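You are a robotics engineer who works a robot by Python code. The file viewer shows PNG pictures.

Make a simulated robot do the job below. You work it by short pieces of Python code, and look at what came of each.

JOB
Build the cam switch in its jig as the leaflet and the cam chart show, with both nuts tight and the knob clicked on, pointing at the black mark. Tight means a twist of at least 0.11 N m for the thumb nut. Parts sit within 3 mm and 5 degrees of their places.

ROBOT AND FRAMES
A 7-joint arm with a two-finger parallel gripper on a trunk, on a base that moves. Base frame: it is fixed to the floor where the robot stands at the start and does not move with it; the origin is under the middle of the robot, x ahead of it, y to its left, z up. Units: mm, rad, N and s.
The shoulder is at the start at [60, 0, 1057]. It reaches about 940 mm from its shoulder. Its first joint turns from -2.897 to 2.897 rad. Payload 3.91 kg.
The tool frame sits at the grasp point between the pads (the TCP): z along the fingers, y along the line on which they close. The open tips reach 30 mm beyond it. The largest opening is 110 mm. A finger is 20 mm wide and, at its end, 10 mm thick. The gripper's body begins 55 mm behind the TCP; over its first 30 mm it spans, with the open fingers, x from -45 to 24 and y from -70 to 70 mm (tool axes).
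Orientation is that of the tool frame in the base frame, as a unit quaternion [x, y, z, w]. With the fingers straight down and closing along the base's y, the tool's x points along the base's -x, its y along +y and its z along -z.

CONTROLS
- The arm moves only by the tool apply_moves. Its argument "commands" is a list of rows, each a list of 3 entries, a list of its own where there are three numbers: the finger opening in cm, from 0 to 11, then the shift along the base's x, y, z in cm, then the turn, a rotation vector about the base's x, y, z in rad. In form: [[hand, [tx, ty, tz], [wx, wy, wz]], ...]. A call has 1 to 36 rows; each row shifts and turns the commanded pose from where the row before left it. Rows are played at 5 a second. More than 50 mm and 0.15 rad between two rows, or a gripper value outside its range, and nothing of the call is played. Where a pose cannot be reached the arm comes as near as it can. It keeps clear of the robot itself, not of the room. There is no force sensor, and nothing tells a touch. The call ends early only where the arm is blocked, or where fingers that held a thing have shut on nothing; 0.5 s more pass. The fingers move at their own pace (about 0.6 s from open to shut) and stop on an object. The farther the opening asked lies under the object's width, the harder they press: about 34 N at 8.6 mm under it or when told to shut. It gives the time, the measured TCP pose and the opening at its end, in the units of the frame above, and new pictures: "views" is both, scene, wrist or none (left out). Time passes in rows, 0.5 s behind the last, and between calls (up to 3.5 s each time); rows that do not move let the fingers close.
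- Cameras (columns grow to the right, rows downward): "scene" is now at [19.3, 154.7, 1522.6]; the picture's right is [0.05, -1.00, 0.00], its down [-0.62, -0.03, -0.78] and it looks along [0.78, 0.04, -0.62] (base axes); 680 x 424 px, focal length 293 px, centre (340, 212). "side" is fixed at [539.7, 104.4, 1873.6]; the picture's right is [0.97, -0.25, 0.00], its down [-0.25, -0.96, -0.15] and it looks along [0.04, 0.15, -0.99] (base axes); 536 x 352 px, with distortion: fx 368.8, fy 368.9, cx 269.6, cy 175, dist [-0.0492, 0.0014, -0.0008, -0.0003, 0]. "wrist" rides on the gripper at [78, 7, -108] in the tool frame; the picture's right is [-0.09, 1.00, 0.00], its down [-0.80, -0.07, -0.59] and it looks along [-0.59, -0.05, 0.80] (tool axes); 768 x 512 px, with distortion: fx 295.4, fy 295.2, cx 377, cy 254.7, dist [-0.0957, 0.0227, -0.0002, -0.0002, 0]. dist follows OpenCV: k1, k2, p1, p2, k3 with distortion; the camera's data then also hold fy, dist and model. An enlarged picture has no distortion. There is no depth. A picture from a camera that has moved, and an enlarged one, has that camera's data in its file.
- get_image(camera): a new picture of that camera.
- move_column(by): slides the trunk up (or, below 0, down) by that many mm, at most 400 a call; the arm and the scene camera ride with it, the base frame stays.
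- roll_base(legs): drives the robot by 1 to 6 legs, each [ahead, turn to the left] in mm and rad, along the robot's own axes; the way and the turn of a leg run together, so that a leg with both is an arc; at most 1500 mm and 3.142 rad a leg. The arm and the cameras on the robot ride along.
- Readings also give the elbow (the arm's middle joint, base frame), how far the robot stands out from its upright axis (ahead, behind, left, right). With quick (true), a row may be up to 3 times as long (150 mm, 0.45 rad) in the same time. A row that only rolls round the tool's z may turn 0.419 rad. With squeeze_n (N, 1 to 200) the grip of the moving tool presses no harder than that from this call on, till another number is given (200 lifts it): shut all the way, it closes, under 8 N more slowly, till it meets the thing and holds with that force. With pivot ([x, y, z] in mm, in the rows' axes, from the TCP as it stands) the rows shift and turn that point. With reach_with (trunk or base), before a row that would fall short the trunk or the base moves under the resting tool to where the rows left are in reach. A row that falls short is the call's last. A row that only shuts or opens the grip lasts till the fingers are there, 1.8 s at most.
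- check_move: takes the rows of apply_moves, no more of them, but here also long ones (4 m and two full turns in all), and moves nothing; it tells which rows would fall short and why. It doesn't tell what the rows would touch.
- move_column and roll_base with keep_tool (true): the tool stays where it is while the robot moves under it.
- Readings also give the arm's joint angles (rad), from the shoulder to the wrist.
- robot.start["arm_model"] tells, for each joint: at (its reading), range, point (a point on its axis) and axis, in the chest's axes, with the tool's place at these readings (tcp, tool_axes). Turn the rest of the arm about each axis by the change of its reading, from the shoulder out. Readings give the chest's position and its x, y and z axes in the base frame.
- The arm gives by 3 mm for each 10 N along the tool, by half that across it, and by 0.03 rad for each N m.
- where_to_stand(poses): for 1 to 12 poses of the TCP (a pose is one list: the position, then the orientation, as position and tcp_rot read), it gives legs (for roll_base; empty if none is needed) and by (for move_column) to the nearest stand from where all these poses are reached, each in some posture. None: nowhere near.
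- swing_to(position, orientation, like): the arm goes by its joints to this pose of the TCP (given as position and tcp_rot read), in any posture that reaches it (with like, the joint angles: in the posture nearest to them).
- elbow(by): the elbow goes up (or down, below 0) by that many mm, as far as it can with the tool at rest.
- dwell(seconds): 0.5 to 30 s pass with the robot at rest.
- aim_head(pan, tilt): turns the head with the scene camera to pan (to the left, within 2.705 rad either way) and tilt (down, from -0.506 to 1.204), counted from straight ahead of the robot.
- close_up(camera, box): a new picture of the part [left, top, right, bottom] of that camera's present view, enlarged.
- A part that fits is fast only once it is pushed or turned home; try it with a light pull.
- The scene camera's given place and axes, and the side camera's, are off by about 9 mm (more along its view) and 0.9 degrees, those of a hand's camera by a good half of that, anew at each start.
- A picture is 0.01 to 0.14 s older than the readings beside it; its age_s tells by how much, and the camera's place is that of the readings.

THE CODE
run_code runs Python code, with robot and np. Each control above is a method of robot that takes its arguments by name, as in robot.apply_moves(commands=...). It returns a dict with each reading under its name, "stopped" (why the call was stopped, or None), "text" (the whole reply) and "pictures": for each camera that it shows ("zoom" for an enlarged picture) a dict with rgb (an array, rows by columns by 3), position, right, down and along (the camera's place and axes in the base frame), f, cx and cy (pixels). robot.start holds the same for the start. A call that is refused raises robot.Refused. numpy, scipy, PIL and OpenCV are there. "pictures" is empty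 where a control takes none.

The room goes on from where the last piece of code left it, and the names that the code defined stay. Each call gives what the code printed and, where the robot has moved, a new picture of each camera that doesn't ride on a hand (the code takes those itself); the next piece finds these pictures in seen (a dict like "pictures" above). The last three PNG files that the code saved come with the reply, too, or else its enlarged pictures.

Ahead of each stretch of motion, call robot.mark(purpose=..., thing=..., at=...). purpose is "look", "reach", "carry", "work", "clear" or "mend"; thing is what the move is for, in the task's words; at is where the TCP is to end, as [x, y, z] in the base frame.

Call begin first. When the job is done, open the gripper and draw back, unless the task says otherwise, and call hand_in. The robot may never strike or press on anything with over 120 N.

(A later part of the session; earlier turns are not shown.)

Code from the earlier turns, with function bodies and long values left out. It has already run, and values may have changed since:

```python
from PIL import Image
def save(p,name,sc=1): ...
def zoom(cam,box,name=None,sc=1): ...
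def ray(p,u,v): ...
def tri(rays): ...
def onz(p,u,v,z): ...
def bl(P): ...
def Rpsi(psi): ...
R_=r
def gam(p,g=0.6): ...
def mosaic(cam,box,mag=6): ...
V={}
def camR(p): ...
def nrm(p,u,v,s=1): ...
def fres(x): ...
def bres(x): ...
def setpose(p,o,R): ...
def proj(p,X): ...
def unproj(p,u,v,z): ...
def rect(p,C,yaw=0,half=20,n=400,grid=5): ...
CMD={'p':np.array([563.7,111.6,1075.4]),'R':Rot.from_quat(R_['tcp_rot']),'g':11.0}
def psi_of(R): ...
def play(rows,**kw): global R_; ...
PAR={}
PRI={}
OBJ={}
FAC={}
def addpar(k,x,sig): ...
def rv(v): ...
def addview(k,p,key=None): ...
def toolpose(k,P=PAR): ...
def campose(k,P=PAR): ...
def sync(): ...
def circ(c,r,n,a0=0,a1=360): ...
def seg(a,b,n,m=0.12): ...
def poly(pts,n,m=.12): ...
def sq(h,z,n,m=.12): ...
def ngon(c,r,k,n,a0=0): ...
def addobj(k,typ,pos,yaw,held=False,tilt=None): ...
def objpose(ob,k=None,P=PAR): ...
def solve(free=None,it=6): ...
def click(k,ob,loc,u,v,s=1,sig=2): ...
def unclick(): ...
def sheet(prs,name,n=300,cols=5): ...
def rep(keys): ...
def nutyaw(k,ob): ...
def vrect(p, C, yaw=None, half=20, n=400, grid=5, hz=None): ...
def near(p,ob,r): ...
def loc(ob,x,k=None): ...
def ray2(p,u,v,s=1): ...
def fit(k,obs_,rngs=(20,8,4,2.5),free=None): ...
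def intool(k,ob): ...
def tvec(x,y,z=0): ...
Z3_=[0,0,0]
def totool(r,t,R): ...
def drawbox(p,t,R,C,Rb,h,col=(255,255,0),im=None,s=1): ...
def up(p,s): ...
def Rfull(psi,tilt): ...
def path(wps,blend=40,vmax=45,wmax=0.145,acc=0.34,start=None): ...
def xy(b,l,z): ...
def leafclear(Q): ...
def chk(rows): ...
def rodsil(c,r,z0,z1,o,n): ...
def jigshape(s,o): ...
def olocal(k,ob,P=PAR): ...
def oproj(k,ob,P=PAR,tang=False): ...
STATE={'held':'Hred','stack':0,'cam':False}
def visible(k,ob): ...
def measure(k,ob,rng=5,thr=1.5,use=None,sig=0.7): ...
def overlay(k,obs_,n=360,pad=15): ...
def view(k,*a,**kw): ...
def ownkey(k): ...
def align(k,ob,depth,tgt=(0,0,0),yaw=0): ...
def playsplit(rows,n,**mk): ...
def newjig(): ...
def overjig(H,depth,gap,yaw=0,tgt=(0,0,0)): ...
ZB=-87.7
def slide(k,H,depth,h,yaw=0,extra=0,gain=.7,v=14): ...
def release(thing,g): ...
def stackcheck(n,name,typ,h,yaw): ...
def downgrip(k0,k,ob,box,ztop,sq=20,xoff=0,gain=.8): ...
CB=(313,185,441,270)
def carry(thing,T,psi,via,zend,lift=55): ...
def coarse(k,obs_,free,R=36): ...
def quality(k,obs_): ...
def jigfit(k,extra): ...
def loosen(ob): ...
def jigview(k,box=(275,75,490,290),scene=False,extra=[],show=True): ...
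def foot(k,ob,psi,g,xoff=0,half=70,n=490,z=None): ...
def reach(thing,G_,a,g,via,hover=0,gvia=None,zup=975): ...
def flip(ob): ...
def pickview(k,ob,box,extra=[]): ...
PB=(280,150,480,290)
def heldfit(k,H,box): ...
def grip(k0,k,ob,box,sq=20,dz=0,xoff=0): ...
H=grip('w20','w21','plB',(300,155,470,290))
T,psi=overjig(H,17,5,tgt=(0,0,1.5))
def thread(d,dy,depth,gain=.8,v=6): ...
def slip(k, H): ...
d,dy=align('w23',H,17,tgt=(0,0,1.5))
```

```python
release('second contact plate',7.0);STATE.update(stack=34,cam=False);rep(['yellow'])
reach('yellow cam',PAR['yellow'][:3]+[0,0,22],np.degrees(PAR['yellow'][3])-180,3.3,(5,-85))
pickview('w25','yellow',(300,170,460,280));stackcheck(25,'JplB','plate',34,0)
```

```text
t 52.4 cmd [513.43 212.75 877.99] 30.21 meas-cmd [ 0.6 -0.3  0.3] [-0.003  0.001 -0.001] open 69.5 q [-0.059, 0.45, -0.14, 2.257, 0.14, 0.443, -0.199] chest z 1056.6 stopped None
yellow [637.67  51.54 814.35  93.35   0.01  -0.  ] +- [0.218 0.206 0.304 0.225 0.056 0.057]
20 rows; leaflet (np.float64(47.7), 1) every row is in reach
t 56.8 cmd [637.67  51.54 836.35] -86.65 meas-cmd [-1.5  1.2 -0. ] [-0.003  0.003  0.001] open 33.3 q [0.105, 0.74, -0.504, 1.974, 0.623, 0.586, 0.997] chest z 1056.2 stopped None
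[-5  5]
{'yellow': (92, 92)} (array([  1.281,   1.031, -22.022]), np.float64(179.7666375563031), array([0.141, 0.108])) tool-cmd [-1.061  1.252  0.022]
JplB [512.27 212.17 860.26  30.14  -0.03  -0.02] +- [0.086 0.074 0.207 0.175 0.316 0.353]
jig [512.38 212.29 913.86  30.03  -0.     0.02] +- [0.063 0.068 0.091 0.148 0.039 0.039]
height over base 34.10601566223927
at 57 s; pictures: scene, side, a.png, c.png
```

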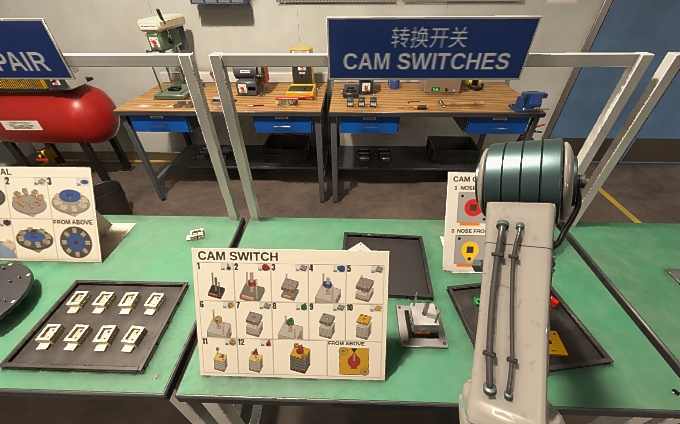

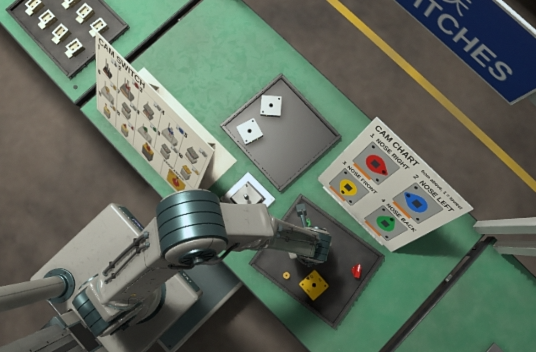

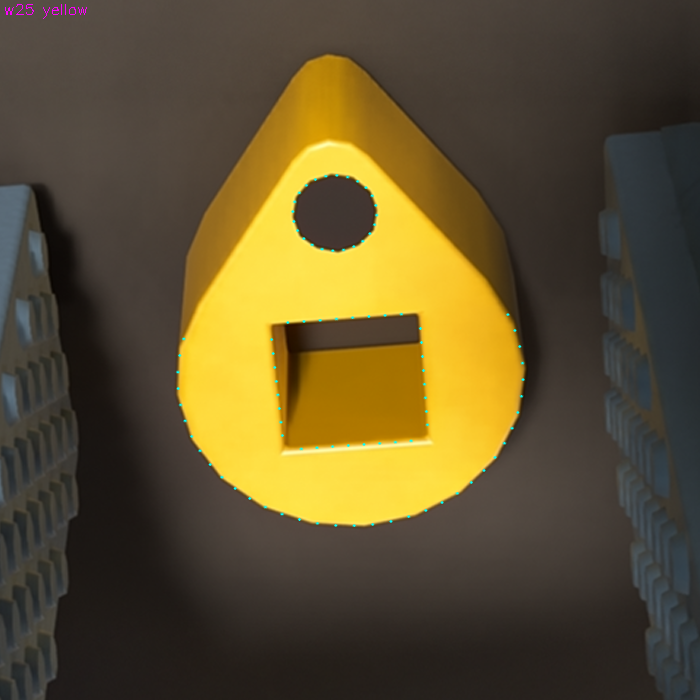

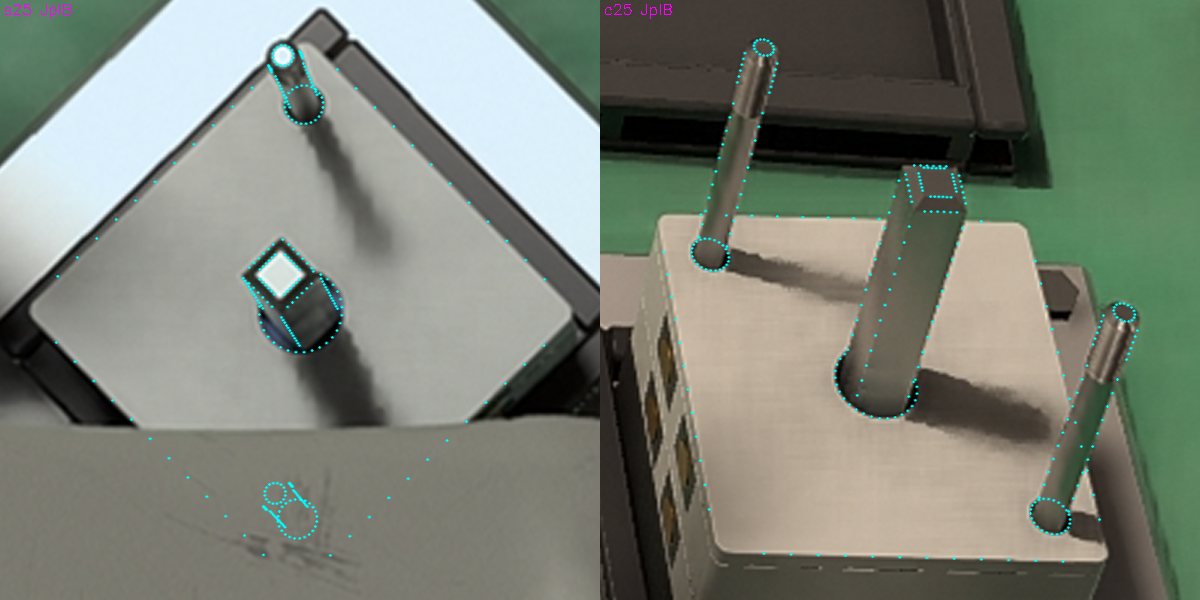

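```python
H=grip('w25','w26','yellow',(313,178,441,263));assert 18<R_['opening']<22
T,psi=overjig(H,12,6,yaw=180);print(T,psi);assert 20<psi<40
carry('yellow cam',T,psi,(5,-75),894)
jigview('w27',scene=True,extra=['JplB']);align('w27',H,12,yaw=180)
```

```text
t 57.7 cmd [638.55  50.56 836.35] -86.65 meas-cmd [-2.   0.5 -1.9] [-0.003  0.003  0.002] open 19.7 q [0.108, 0.74, -0.504, 1.97, 0.623, 0.588, 0.995] chest z 1056.2 stopped None
[-1  0]
Hyellow [ -0.01  -0.06 -22.04 179.79   0.02   0.25] +- [0.244 0.035 0.416 0.212 0.492 0.378]
{'Hyellow': (74, 74)}
[512.361 212.339 953.895] 30.2339737514053
17 rows; leaflet (np.float64(47.5), 17) every row is in reach
t 61.6 cmd [512.36 212.34 953.9 ] 30.23 meas-cmd [-1.8 -1.1 -2.1] [ 0.003 -0.001 -0.001] open 19.5 q [-0.08, 0.271, -0.162, 2.225, 0.075, 0.649, -0.143] chest z 1056.2 stopped None
shift [ 3 -4]
{'jig': (56, 67), 'boltBL': (19, 24), 'boltBR': (21, 24), 'boltFR': (20, 24), 'boltFL': (24, 24), 'JplB': (53, 83), 'Hyellow': (65, 74)}
w27 [ 0.51  -0.099  0.338  0.     0.    -0.   ] +- [0.112 0.097 0.093 0.001 0.001 0.   ]
jig [512.37 212.35 913.87  29.98  -0.02   0.02] +- [0.099 0.068 0.095 0.134 0.035 0.04 ]
Hyellow [  0.1   -0.05 -22.22 179.89   0.17   0.18] +- [0.168 0.027 0.287 0.16  0.404 0.269]
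JplB [512.25 212.13 860.24  30.12  -0.02  -0.03] +- [0.062 0.053 0.088 0.091 0.108 0.109]
to go [ 1.47  1.48 -4.37] (b,l) [2.01 0.54] yaw -0.13 axis b,l [ 0.003 -0.005] tool-cmd [-1.51 -1.55 -1.44]
at 62 s; pictures: scene, side, c.png, b.png, a.png
```

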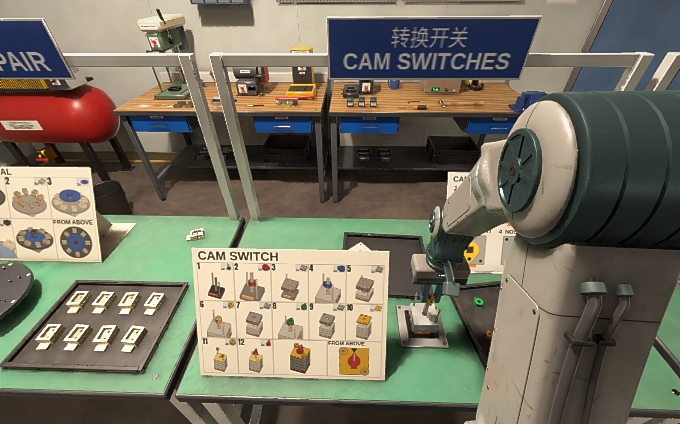

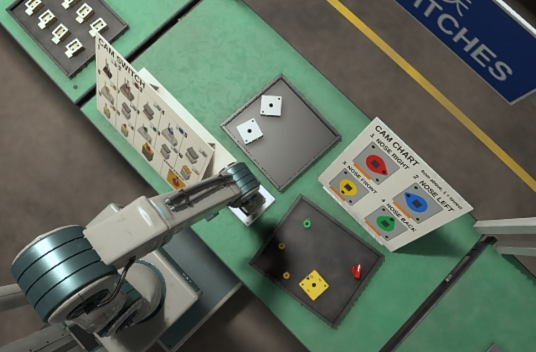

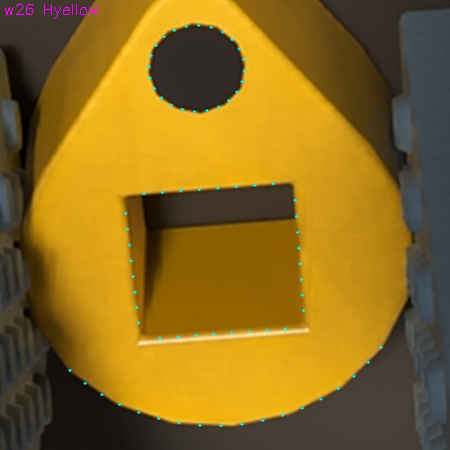

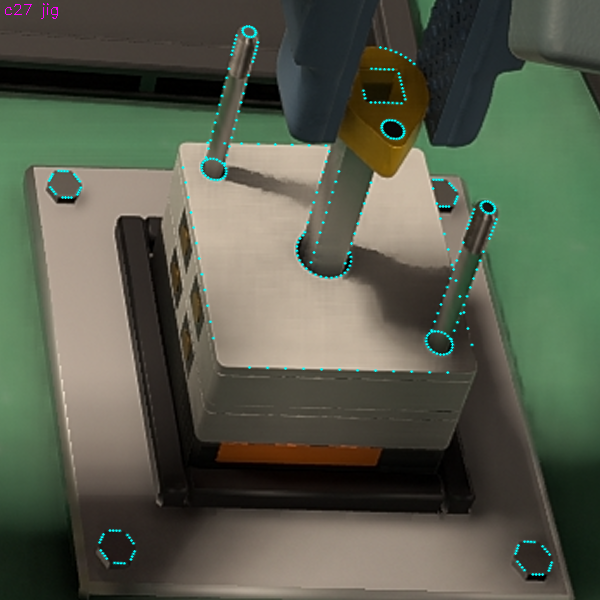

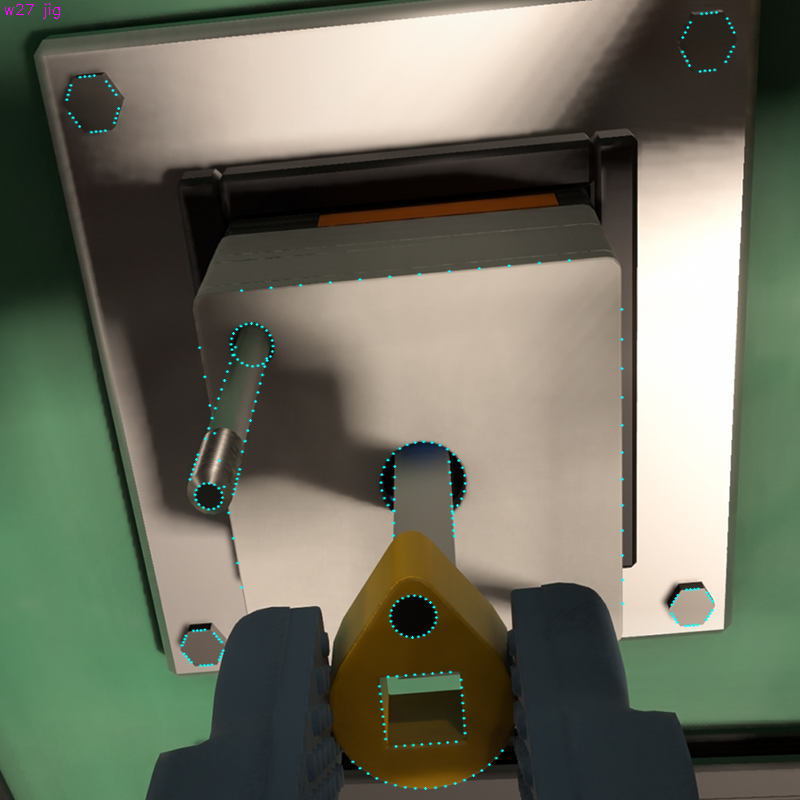

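```python
def insert(k0,n,H,depth,top,h,yaw,extra):
    d,dy=align(k0,H,depth,tgt=(0,0,top),yaw=yaw);gain=.75
    if np.linalg.norm(d[:2])>1.5:
        play(path([(CMD['p']+np.r_[d[:2]*.75,d[2]+1.8],CMD['psi']+dy*.7,0)],vmax=5))
        k='w%da'%n;jigview(k,extra=extra,show=False);d,dy=align(k,H,depth,tgt=(0,0,top),yaw=yaw);gain=.6
        assert np.linalg.norm(d[:2])<1.2
    thread(d,dy,depth+3.5,gain=gain)
    k='w%db'%n;jigview(k,extra=extra);d,dy=align(k,H,depth,tgt=(0,0,top),yaw=yaw)
    assert slip(k,H)<=3 and d[2]>depth+1
    slide(k,H,depth,h,yaw=yaw);k='w%dc'%n;jigview(k,box=(255,80,510,290),scene=True,extra=extra if depth==12 else []);align(k,H,depth,tgt=(0,0,ZB+h),yaw=yaw);slip(k,H)
insert('w27',28,H,12,0,34,180,['JplB'])
```

```text
to go [ 1.47  1.48 -4.37] (b,l) [2.01 0.54] yaw -0.13 axis b,l [ 0.003 -0.005] tool-cmd [-1.51 -1.55 -1.44]
t 62.2 cmd [513.46 213.45 951.33] 30.15 meas-cmd [-0.8 -1.  -1.5] [-0.  0.  0.] open 19.5 q [-0.08, 0.281, -0.161, 2.222, 0.075, 0.644, -0.143] chest z 1056.2 stopped None
shift [ 3 -1]
{'jig': (56, 68), 'boltBL': (19, 24), 'boltBR': (24, 24), 'boltFR': (21, 24), 'boltFL': (23, 24), 'JplB': (47, 83), 'Hyellow': (65, 74)}
w28a [ 0.315 -0.224 -0.34   0.     0.    -0.   ] +- [0.131 0.117 0.095 0.001 0.001 0.   ]
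jig [512.44 212.37 913.88  29.95  -0.01   0.02] +- [0.119 0.084 0.099 0.188 0.037 0.04 ]
Hyellow [  0.14  -0.06 -22.29 179.91   0.2    0.14] +- [0.14  0.023 0.237 0.135 0.355 0.225]
JplB [512.28 212.13 860.22  30.14  -0.02  -0.02] +- [0.07  0.061 0.094 0.105 0.112 0.113]
to go [-0.13  0.26 -1.41] (b,l) [0.02 0.29] yaw -0.11 axis b,l [ 0.003 -0.005] tool-cmd [-0.96 -1.41 -1.74]
t 63.8 cmd [513.39 213.6  934.41] 30.08 meas-cmd [-0.2 -0.   0.7] [ 0.001 -0.002  0.001] open 19.5 q [-0.075, 0.316, -0.155, 2.231, 0.087, 0.599, -0.15] chest z 1056.2 stopped None
shift [4 7]
{'jig': (93, 106), 'boltBL': (22, 24), 'boltBR': (23, 24), 'boltFR': (23, 24), 'boltFL': (20, 24), 'JplB': (55, 80), 'Hyellow': (62, 74)}
w28b [-0.233 -0.606 -0.633  0.001  0.001  0.   ] +- [0.111 0.099 0.076 0.001 0.001 0.   ]
jig [512.42 212.44 913.86  30.09  -0.02   0.02] +- [0.107 0.085 0.087 0.092 0.036 0.039]
Hyellow [  0.19  -0.05 -22.36 179.94   0.13   0.04] +- [0.134 0.021 0.229 0.117 0.324 0.213]
JplB [512.66 212.35 860.22  30.13  -0.02  -0.01] +- [0.067 0.057 0.09  0.087 0.112 0.112]
to go [-0.61 -0.33 14.33] (b,l) [-0.69  0.02] yaw -0.01 axis b,l [ 0.    -0.003] tool-cmd [-0.54 -0.92 -0.51]
slip px [0 0]
to go [ -0.63  -0.35 -39.37] (b,l) [-0.72  0.01] yaw -0.01 axis b,l [ 0.    -0.003] tool-cmd [-0.54 -0.92 -0.51]
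leaflet (np.float64(46.9), 3)
t 65.3 cmd [512.95 213.36 895.04] 30.07 meas-cmd [-1.6  0.4 -0.1] [-0.     0.     0.001] open 19.5 q [-0.056, 0.408, -0.133, 2.253, 0.115, 0.485, -0.175] chest z 1056.2 stopped None
shift [19  0]
{'jig': (107, 125), 'boltBL': (23, 24), 'boltBR': (0, 0), 'boltFR': (24, 24), 'boltFL': (21, 24), 'JplB': (35, 52), 'Hyellow': (44, 52)}
w28c [ 0.282 -0.86  -0.223  0.001  0.     0.   ] +- [0.071 0.058 0.061 0.001 0.001 0.   ]
jig [512.08 212.7  913.8   30.03  -0.03   0.03] +- [0.092 0.068 0.074 0.082 0.034 0.039]
Hyellow [  0.19  -0.07 -22.36 179.87   0.19   0.05] +- [0.121 0.02  0.206 0.112 0.305 0.196]
JplB [512.36 212.69 860.2   30.03  -0.02  -0.01] +- [0.063 0.051 0.081 0.089 0.106 0.101]
to go [ 0.17 -0.39  0.38] (b,l) [-0.05 -0.42] yaw 0.01 axis b,l [ 0.002 -0.005] tool-cmd [-1.19 -0.38 -0.95]
slip px [-1  0]
at 65 s; pictures: scene, side, b.png, a.png
```

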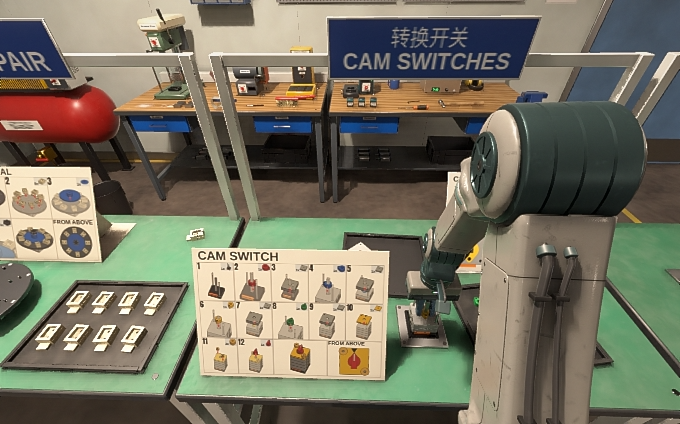

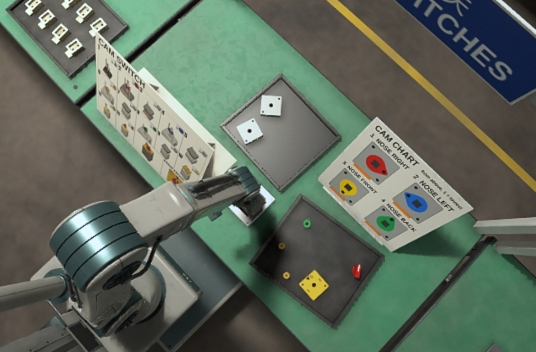

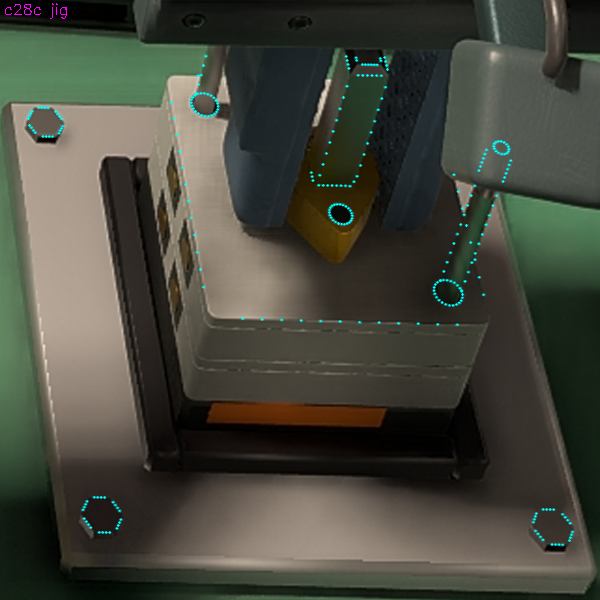

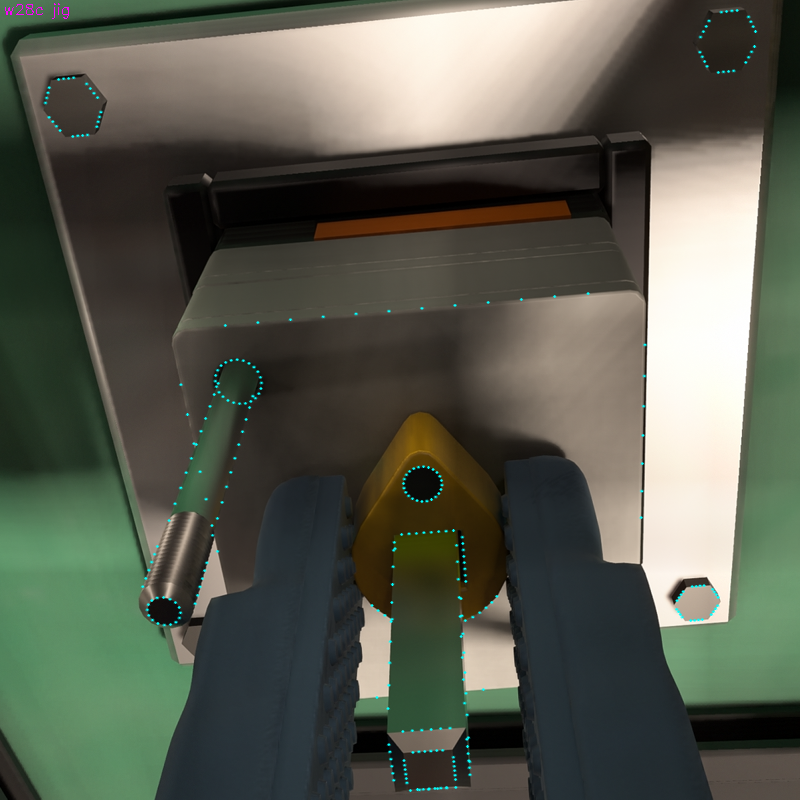

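```python
release('yellow cam',3.0);STATE.update(cam=True);rep(['plC','plD'])
G_=PAR['plC'][:3]+[1.9,-.6,19]
reach('third contact plate',G_,np.degrees(PAR['plC'][3]),7.0,(100,35),hover=16)
pickview('w29','plC',(280,130,530,290));save(V['w29'],'b.png',.6);print(R_['elbow'],bl(R_['elbow']));stackcheck(29,'Jyellow','cam',46,180)
```

```text
t 65.8 cmd [512.95 213.36 895.04] 30.07 meas-cmd [-1.8  0.5 -0.3] [ 0.001 -0.002  0.001] open 29.7 q [-0.056, 0.408, -0.133, 2.255, 0.115, 0.485, -0.175] chest z 1056.2 stopped None
plC [648.01 466.7  819.17 -18.83  -0.     0.  ] +- [0.332 0.334 0.358 0.211 0.057 0.057]
plD [566.56 405.9  819.14  13.95  -0.01  -0.  ] +- [0.268 0.29  0.362 0.1   0.053 0.056]
13 rows; leaflet (np.float64(21.9), 6) every row is in reach
t 68.9 cmd [649.91 466.1  854.17] -18.83 meas-cmd [-0.7  1.2 -1.1] [-0.002 -0.002 -0.001] open 69.3 q [-0.358, 0.993, -0.279, 1.243, 0.288, 0.944, 0.881] chest z 1055.9 stopped None
[11  4]
{'plC': (122, 128)} (array([ -0.175,   0.625, -33.989]), np.float64(0.029824691969038305), array([ 0.037, -0.021])) tool-cmd [-1.886  0.007 -1.058]
[394.0, 298.8, 1231.1] [-59.555 132.949]
Jyellow [511.76 212.68 873.88 209.98  -0.09  -0.03] +- [0.114 0.106 0.405 1.001 0.561 0.561]
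jig [512.16 212.69 913.88  30.17  -0.01   0.03] +- [0.06  0.076 0.096 0.149 0.039 0.039]
height over base 47.7021245052003
at 69 s; pictures: scene, side, a.png, b.png, c.png
```

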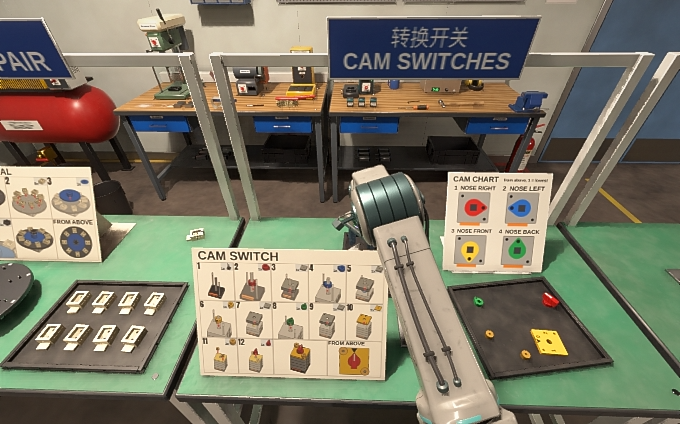

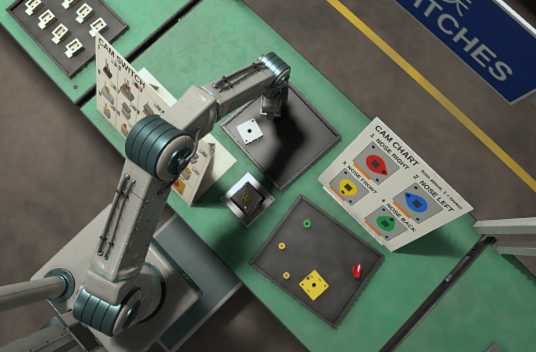

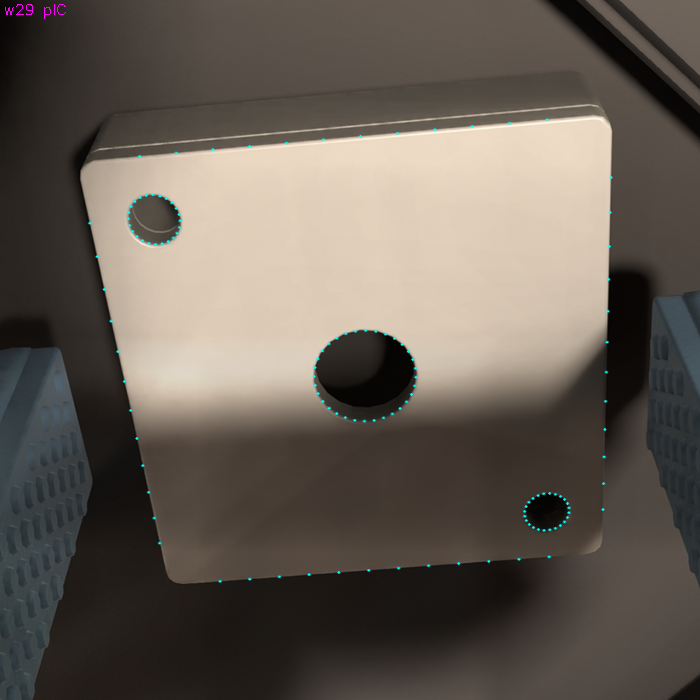

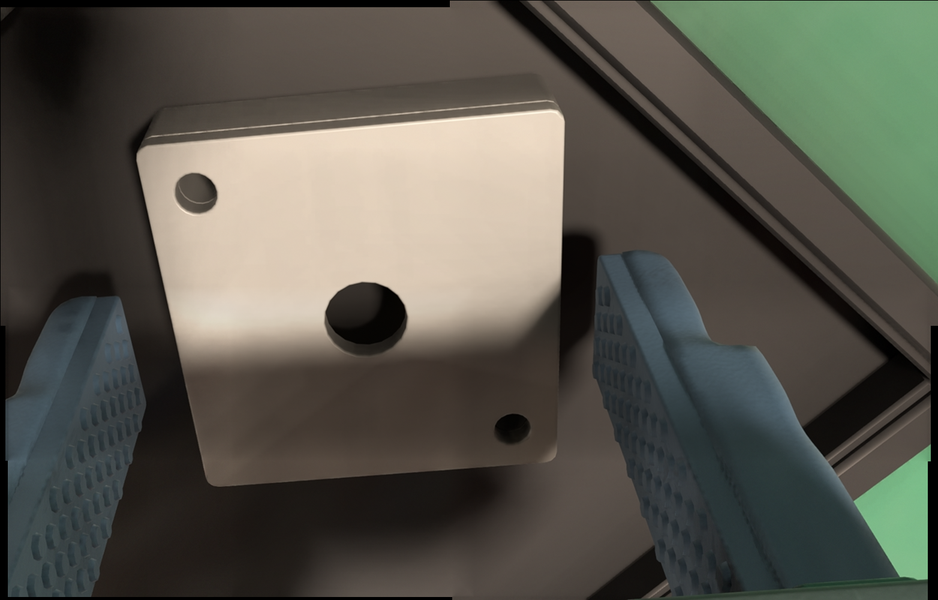

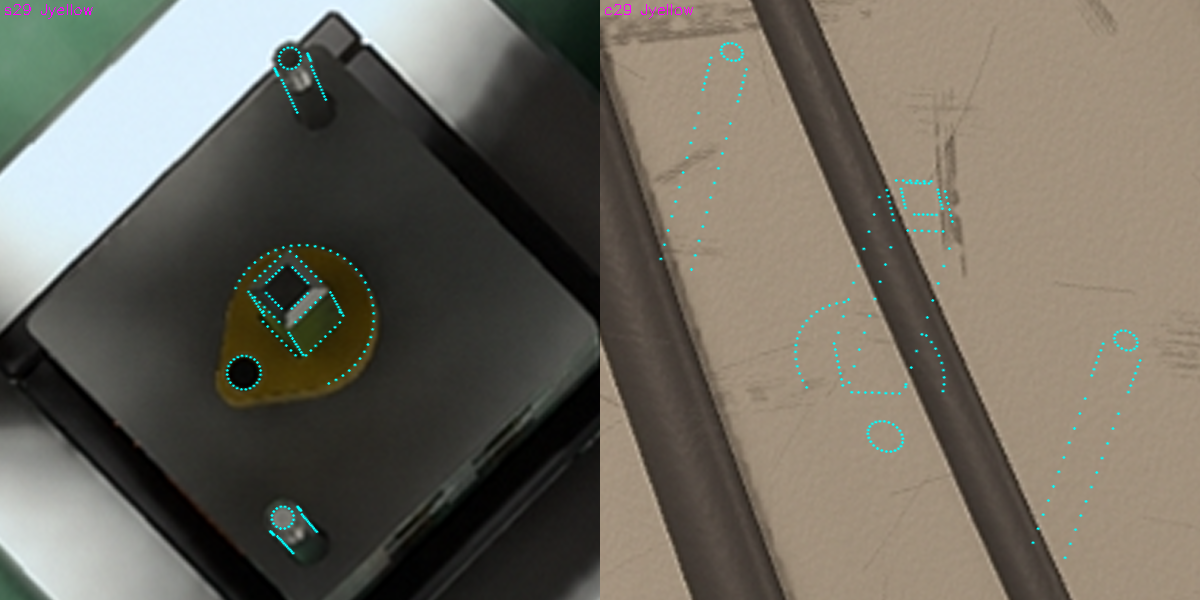

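```python
def dropview(v):
    for k in [k for k in FAC if isinstance(k,tuple) and k[0]==v]: del FAC[k]
dropview('c29');dropview('s20')
def downgrip(k0,k,ob,box,ztop,sq=20,xoff=0,gain=.8,dpsi=0):
    p,y,_=intool(k0,ob)
    rows=path([(CMD['p']+tvec((p[0]-xoff)*gain,p[1]*gain,p[2]-ztop),CMD['psi']+dpsi,CMD['g'])],vmax=12)
    r=play(rows+[[CMD['g'],Z3_,Z3_],[0,Z3_,Z3_]],squeeze_n=sq)
    H='H'+ob;STATE['held']=H;addobj(H,OBJ[ob][0],(xoff,0,ztop),y-dpsi,held=True,tilt=.012);PRI[H][1][2]=.7
    heldfit(k,H,box);return H
H=downgrip('w29','w30','plC',(300,150,470,290),-19,xoff=-1.5);assert 57<R_['opening']<62
T,psi=overjig(H,17,6,tgt=(0,0,1.5));T[:2]+=[1.1,.6];print(T,psi)
carry('third contact plate',T,psi,(100,35),896)
jigview('w31',scene=True,extra=['JplB']);align('w31',H,17,tgt=(0,0,1.5))
```

```text
t 70.5 cmd [651.07 466.23 839.18] -18.83 meas-cmd [-0.5  0.7 -0.6] [-0.002 -0.002 -0.001] open 59.3 q [-0.353, 1.019, -0.274, 1.232, 0.291, 0.929, 0.878] chest z 1055.9 stopped None
[ -1 -14]
HplC [ -2.45  -0.02 -19.82  -0.    -0.04  -0.11] +- [0.053 0.021 0.1   0.064 0.154 0.105]
{'HplC': (107, 116)}
[515.368 214.537 958.202] 30.174536494150768
12 rows; leaflet (np.float64(22.9), 8) every row is in reach
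t 73.3 cmd [515.37 214.54 958.2 ] 30.17 meas-cmd [ 0.6 -0.6  0.3] [-0.001 -0.004 -0.003] open 59.3 q [-0.084, 0.267, -0.164, 2.204, 0.068, 0.674, -0.131] chest z 1055.9 stopped None
shift [0 9]
{'jig': (19, 22), 'boltBL': (0, 3), 'boltBR': (0, 0), 'boltFR': (19, 24), 'boltFL': (20, 24), 'JplB': (28, 44), 'HplC': (101, 116)}
w31 [-0.974 -0.333 -0.093 -0.     0.001  0.   ] +- [0.144 0.116 0.152 0.001 0.001 0.001]
jig [512.06 212.75 913.88  30.04  -0.01   0.02] +- [0.355 0.089 0.1   0.345 0.039 0.04 ]
HplC [ -2.42  -0.02 -19.86   0.03   0.04  -0.08] +- [0.039 0.015 0.072 0.046 0.111 0.076]
JplB [512.4  212.66 860.2   30.    -0.01  -0.02] +- [0.071 0.068 0.093 0.11  0.111 0.112]
to go [-1.37 -0.16 -6.33] (b,l) [-1.27  0.55] yaw -0.02 axis b,l [-0.002  0.   ] tool-cmd [ 0.09 -0.39  0.37]
at 73 s; pictures: scene, side, c.png, b.png, a.png
```

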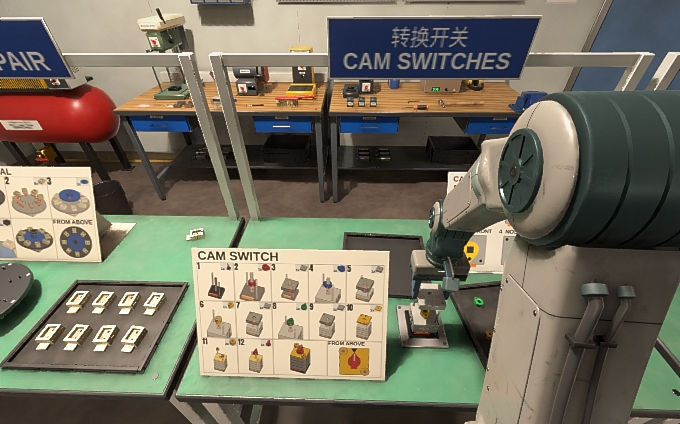

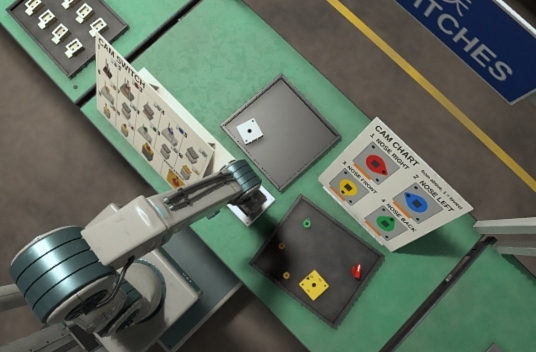

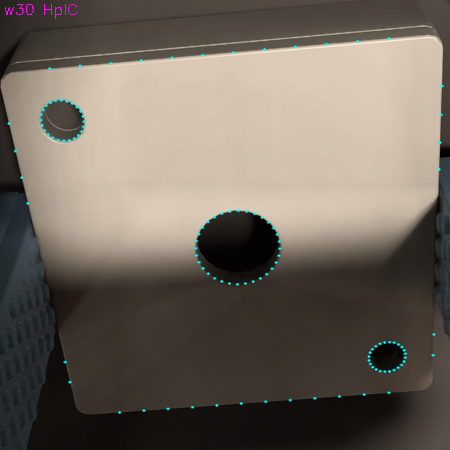

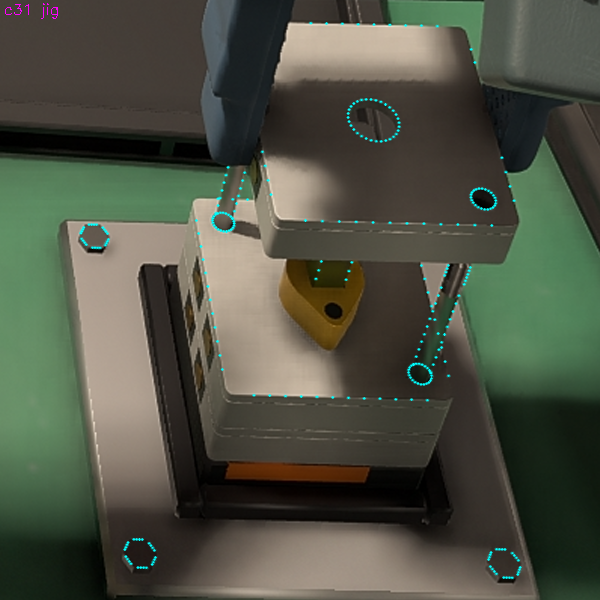

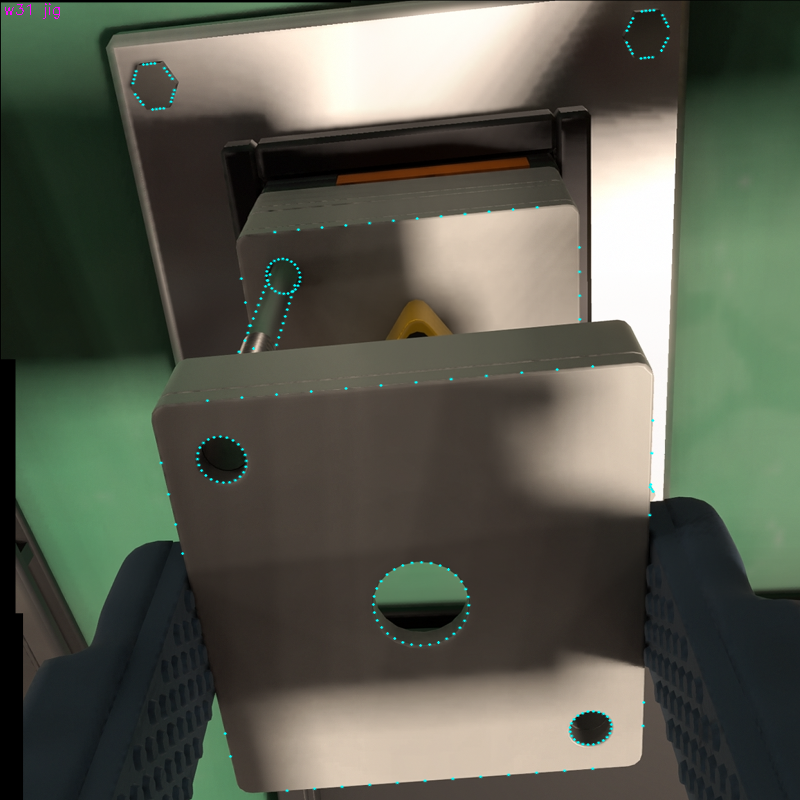

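```python
insert('w31',32,H,17,1.5,34,0,['JplB'])
```

```text
to go [-1.37 -0.16 -6.33] (b,l) [-1.27  0.55] yaw -0.02 axis b,l [-0.002  0.   ] tool-cmd [ 0.09 -0.39  0.37]
t 75.3 cmd [514.34 214.42 931.37] 30.16 meas-cmd [0.3 0.4 0.5] [-0.001 -0.004 -0.004] open 59.3 q [-0.075, 0.325, -0.154, 2.229, 0.086, 0.59, -0.145] chest z 1055.9 stopped None
shift [4 6]
{'jig': (87, 94), 'boltBL': (0, 0), 'boltBR': (0, 0), 'boltFR': (22, 24), 'boltFL': (22, 24), 'JplB': (23, 38), 'HplC': (62, 116)}
w32b [-0.318 -0.428 -0.048  0.001  0.    -0.001] +- [0.128 0.114 0.107 0.001 0.001 0.001]
jig [512.11 212.91 913.86  30.08  -0.02   0.02] +- [0.117 0.1   0.089 0.068 0.038 0.04 ]
HplC [ -2.4   -0.02 -19.9    0.03   0.03  -0.09] +- [0.033 0.013 0.06  0.04  0.095 0.063]
JplB [512.38 212.75 860.19  30.    -0.01  -0.02] +- [0.085 0.081 0.099 0.12  0.114 0.114]
to go [-0.22 -0.09 21.34] (b,l) [-0.23  0.04] yaw 0.11 axis b,l [-0.003  0.001] tool-cmd [-0.04 -0.2  -0.46]
slip px [2 1]
to go [ -0.24  -0.1  -33.86] (b,l) [-0.26  0.03] yaw 0.11 axis b,l [-0.003  0.001] tool-cmd [-0.04 -0.2  -0.46]
leaflet (np.float64(46.7), 1)
t 76.8 cmd [514.17 214.34 897.52] 30.23 meas-cmd [-0.3  0.1 -0.8] [-0.     0.    -0.004] open 59.3 q [-0.058, 0.403, -0.134, 2.248, 0.11, 0.496, -0.166] chest z 1056.0 stopped None
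shift [5 3]
{'jig': (114, 128), 'boltBL': (0, 0), 'boltBR': (0, 0), 'boltFR': (22, 24), 'boltFL': (21, 24), 'HplC': (75, 105)}
w32c [-0.237 -0.671  0.192 -0.    -0.    -0.   ] +- [0.084 0.067 0.092 0.001 0.001 0.   ]
jig [512.06 212.68 913.83  30.06  -0.02   0.03] +- [0.097 0.075 0.082 0.067 0.035 0.039]
HplC [ -2.4   -0.02 -19.89   0.02   0.02  -0.06] +- [0.028 0.011 0.052 0.035 0.084 0.056]
to go [ 0.56  0.11 -0.02] (b,l) [ 0.54 -0.19] yaw 0.04 axis b,l [-0.002 -0.001] tool-cmd [-0.67 -0.61 -0.47]
slip px [-1  1]
at 77 s; pictures: scene, side, b.png, a.png
```

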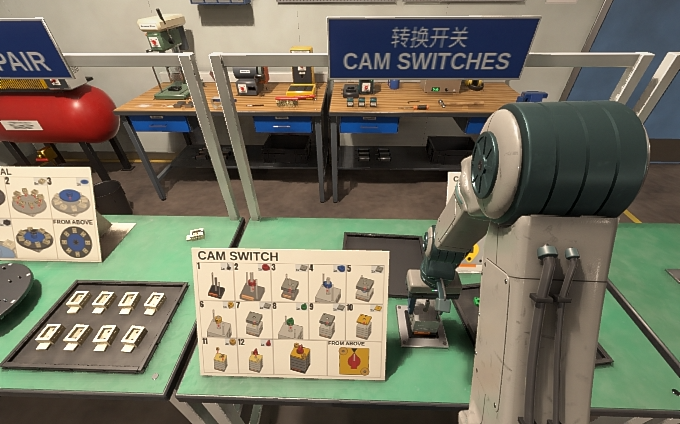

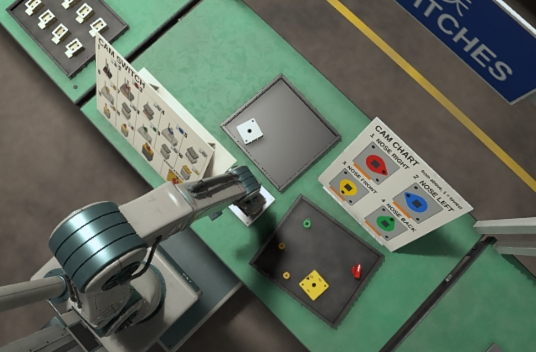

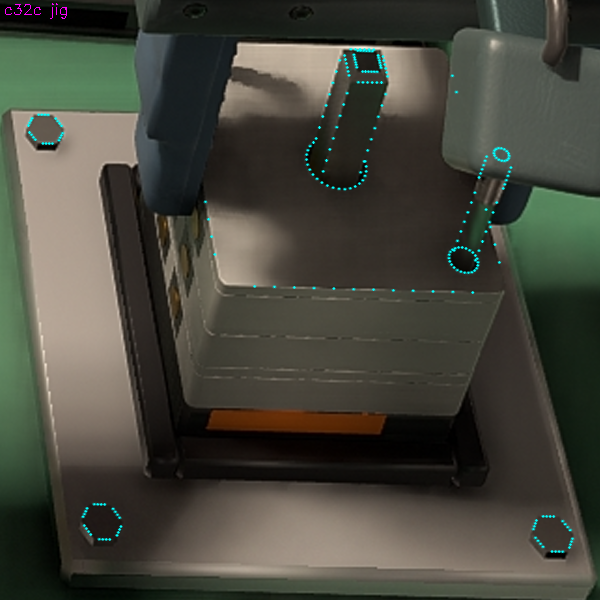

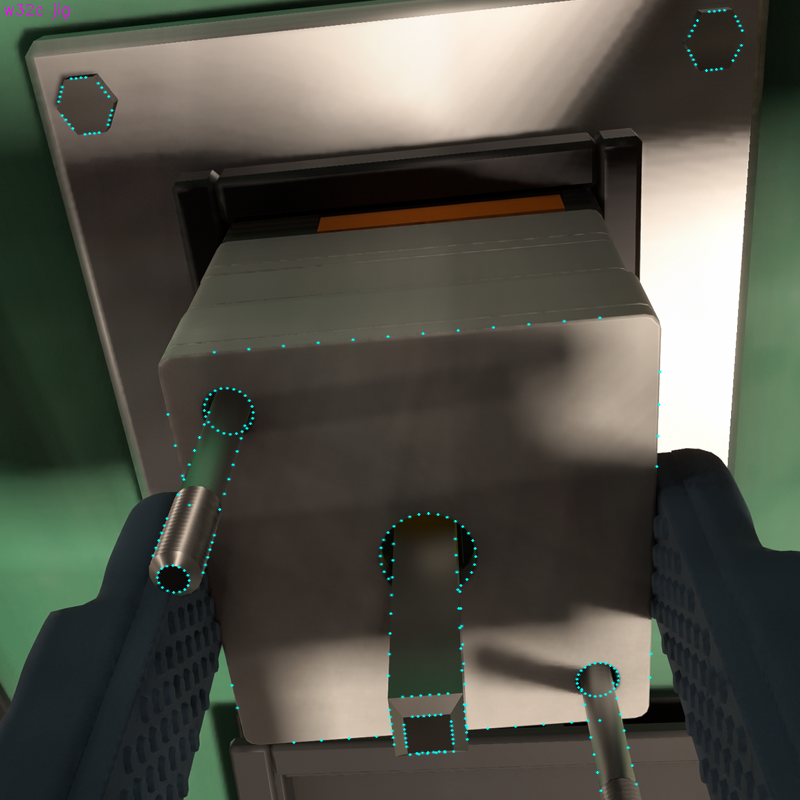

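```python
release('third contact plate',7.0);STATE.update(stack=51,cam=False);rep(['green'])
reach('green cam',PAR['green'][:3]+[.8,0,22.3],np.degrees(PAR['green'][3]),3.3,(30,-85))
pickview('w33','green',(300,170,460,280));stackcheck(33,'JplC','plate',51,0)
p,_,_=intool('w33','green');assert np.abs(p-[0,0,-22]).max()<3
H=grip('w33','w34','green',CB);assert 18<R_['opening']<22
T,psi=overjig(H,12,6,yaw=0);T[:2]+=[.6,.7];print(T,psi);assert 20<psi<40
carry('green cam',T,psi,(30,-75),911)
jigview('w35',scene=True,extra=['JplC']);align('w35',H,12,yaw=0)
```

```text
t 77.5 cmd [514.17 214.34 897.52] 30.23 meas-cmd [-0.3 -0.3 -1.1] [ 0.001 -0.002  0.001] open 69.5 q [-0.056, 0.403, -0.133, 2.246, 0.108, 0.496, -0.171] chest z 1055.9 stopped None
green [658.93 100.7  814.28  55.38   0.     0.  ] +- [0.22  0.2   0.317 0.403 0.057 0.057]
11 rows; leaflet (np.float64(46.7), 1) every row is in reach
t 80.2 cmd [659.73 100.7  836.58] 55.38 meas-cmd [-0.9  0.4 -1.1] [-0.     0.     0.001] open 33.4 q [0.33, 0.721, -0.098, 1.878, 0.126, 0.552, -0.958] chest z 1056.4 stopped None
[9 6]
{'green': (72, 92)} (array([  0.291,   0.631, -19.818]), np.float64(0.500995692385236), array([-0.077, -0.078])) tool-cmd [-0.414 -0.603 -2.443]
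JplC [511.47 212.52 877.14  30.24   0.09  -0.13] +- [0.09  0.075 0.217 0.198 0.34  0.326]
jig [512.17 212.66 913.87  30.1   -0.01   0.02] +- [0.057 0.066 0.091 0.127 0.039 0.04 ]
height over base 50.97718098511662
t 81.0 cmd [659.45 101.18 836.58] 55.38 meas-cmd [-0.1  0.1 -1.7] [-0.     0.     0.001] open 20.0 q [0.328, 0.717, -0.099, 1.881, 0.126, 0.55, -0.958] chest z 1056.4 stopped None
[-1  1]
Hgreen [  0.02  -0.12 -19.75   0.94  -0.21   0.04] +- [0.244 0.034 0.415 0.22  0.56  0.377]
{'Hgreen': (63, 75)}
[512.695 213.449 951.613] 29.158134790146615
9 rows; leaflet (np.float64(46.5), 9) every row is in reach
t 83.3 cmd [512.69 213.45 951.61] 29.16 meas-cmd [ 0.3 -0.4 -1.5] [0.004 0.001 0.002] open 19.7 q [-0.113, 0.283, -0.197, 2.218, 0.096, 0.646, -0.143] chest z 1056.4 stopped None
shift [7 1]
{'jig': (52, 59), 'boltBL': (22, 24), 'boltBR': (23, 24), 'boltFR': (23, 24), 'boltFL': (24, 24), 'JplC': (32, 34), 'Hgreen': (54, 74)}
w35 [ 0.008 -0.667  0.522 -0.001  0.    -0.001] +- [0.111 0.101 0.087 0.001 0.001 0.   ]
jig [512.15 212.78 913.86  30.03  -0.02   0.02] +- [0.098 0.073 0.095 0.133 0.038 0.04 ]
Hgreen [  0.19  -0.07 -20.08   0.7   -0.21  -0.19] +- [0.192 0.03  0.327 0.176 0.482 0.301]
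JplC [511.5  212.6  877.14  30.27   0.08  -0.13] +- [0.073 0.063 0.088 0.098 0.109 0.111]
to go [-0.55 -0.54 -4.5 ] (b,l) [-0.75 -0.19] yaw 0.08 axis b,l [-0.004  0.001] tool-cmd [-0.21 -0.23 -1.17]
at 83 s; pictures: scene, side, c.png, b.png, a.png
```

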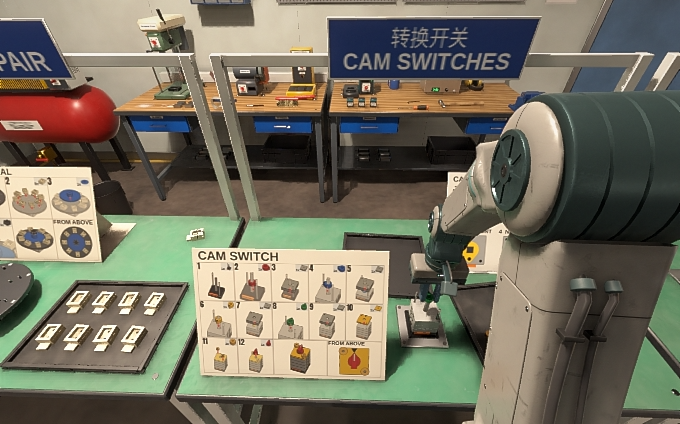

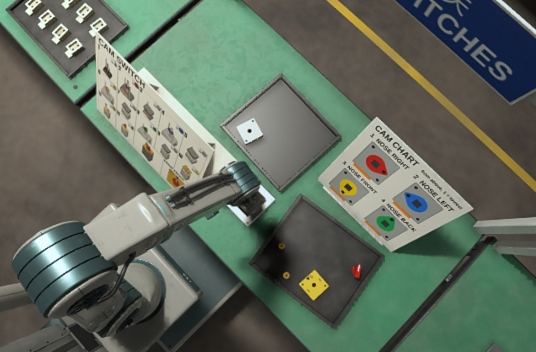

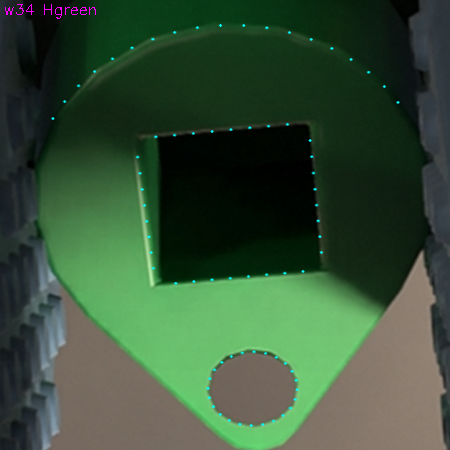

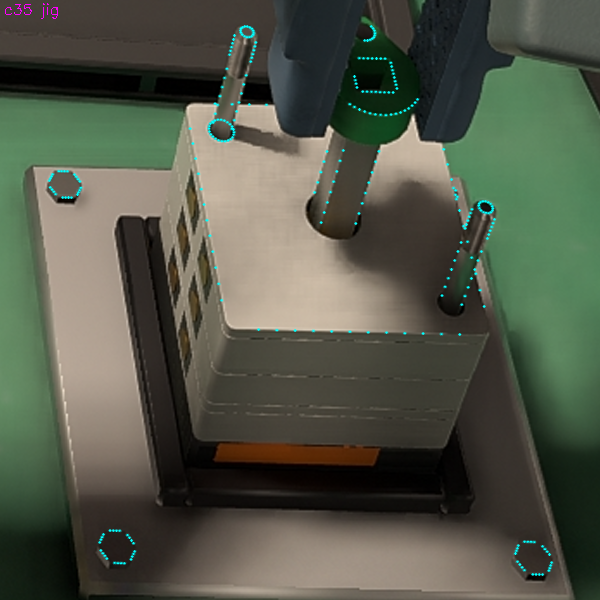

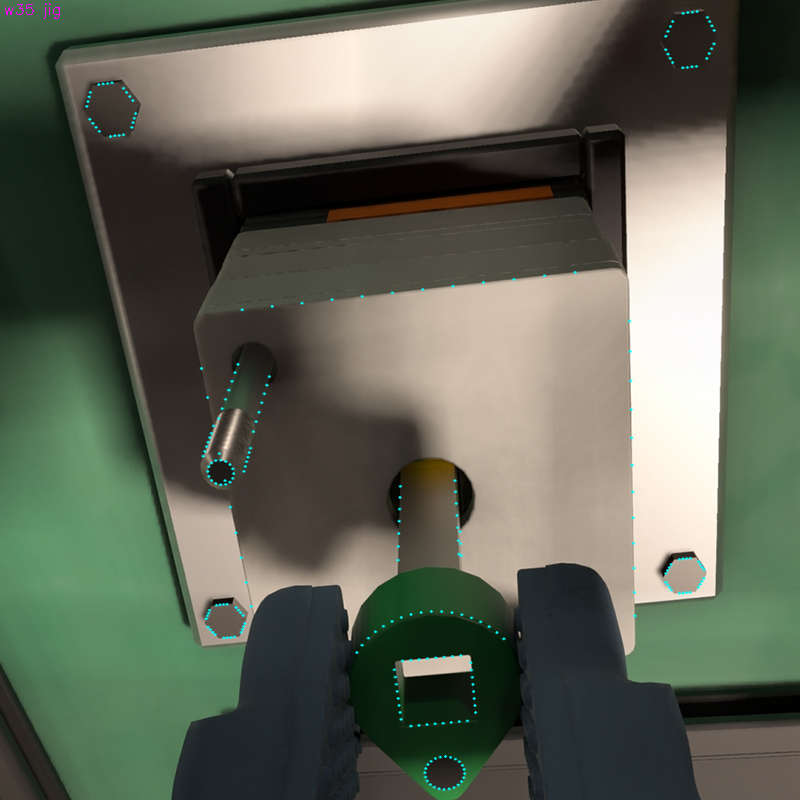

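```python
STATE['stack']=50.5
insert('w35',36,H,12,0,51,0,['JplC'])
```

```text
to go [-0.55 -0.54 -4.5 ] (b,l) [-0.75 -0.19] yaw 0.08 axis b,l [-0.004  0.001] tool-cmd [-0.21 -0.23 -1.17]
t 84.8 cmd [512.28 213.04 931.61] 29.22 meas-cmd [-0.6 -0.5  0.6] [ 0.004 -0.001  0.002] open 19.7 q [-0.105, 0.319, -0.188, 2.238, 0.112, 0.588, -0.159] chest z 1056.4 stopped None
shift [2 4]
{'jig': (81, 94), 'boltBL': (22, 24), 'boltBR': (23, 24), 'boltFR': (24, 24), 'boltFL': (23, 24), 'JplC': (58, 72), 'Hgreen': (58, 74)}
w36b [-0.111 -0.327 -0.335  0.     0.001 -0.001] +- [0.107 0.105 0.073 0.001 0.001 0.   ]
jig [512.06 212.72 913.85  30.05  -0.02   0.02] +- [0.107 0.092 0.086 0.096 0.038 0.04 ]
Hgreen [  0.34  -0.02 -20.33   0.38  -0.25  -0.3 ] +- [0.163 0.025 0.279 0.143 0.431 0.264]
JplC [511.45 212.54 877.13  30.26   0.09  -0.13] +- [0.076 0.069 0.086 0.079 0.11  0.11 ]
to go [ 0.26  0.15 14.4 ] (b,l) [ 0.3 -0. ] yaw 0.39 axis b,l [-0.008  0.001] tool-cmd [-0.89 -0.75  0.17]
slip px [0 0]
to go [  0.25   0.14 -22.3 ] (b,l) [ 0.28 -0.01] yaw 0.39 axis b,l [-0.008  0.001] tool-cmd [-0.89 -0.75  0.17]
leaflet (np.float64(46.5), 0)
t 86.1 cmd [512.45 213.14 909.32] 29.49 meas-cmd [ 0.  -0.9 -1.1] [ 0.002 -0.001 -0.007] open 19.7 q [-0.089, 0.372, -0.175, 2.25, 0.131, 0.527, -0.178] chest z 1056.4 stopped None
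shift [ 4 -2]
{'jig': (90, 105), 'boltBL': (23, 24), 'boltBR': (0, 0), 'boltFR': (22, 24), 'boltFL': (21, 24), 'JplC': (21, 52), 'Hgreen': (33, 42)}
w36c [ 0.152 -0.4    0.709 -0.    -0.001  0.001] +- [0.085 0.073 0.072 0.001 0.001 0.   ]
jig [512.28 212.56 913.83  29.85  -0.01   0.02] +- [0.097 0.077 0.08  0.084 0.037 0.04 ]
Hgreen [  0.39  -0.03 -20.38   0.39  -0.05  -0.22] +- [0.145 0.021 0.248 0.13  0.411 0.239]
JplC [511.89 212.2  877.16  30.09   0.08  -0.11] +- [0.085 0.069 0.094 0.098 0.109 0.104]
to go [ 0.08  0.51 -0.03] (b,l) [0.32 0.4 ] yaw 0.24 axis b,l [-0.005 -0.   ] tool-cmd [-0.68 -1.34  0.23]
slip px [0 0]
at 86 s; pictures: scene, side, b.png, a.png
```

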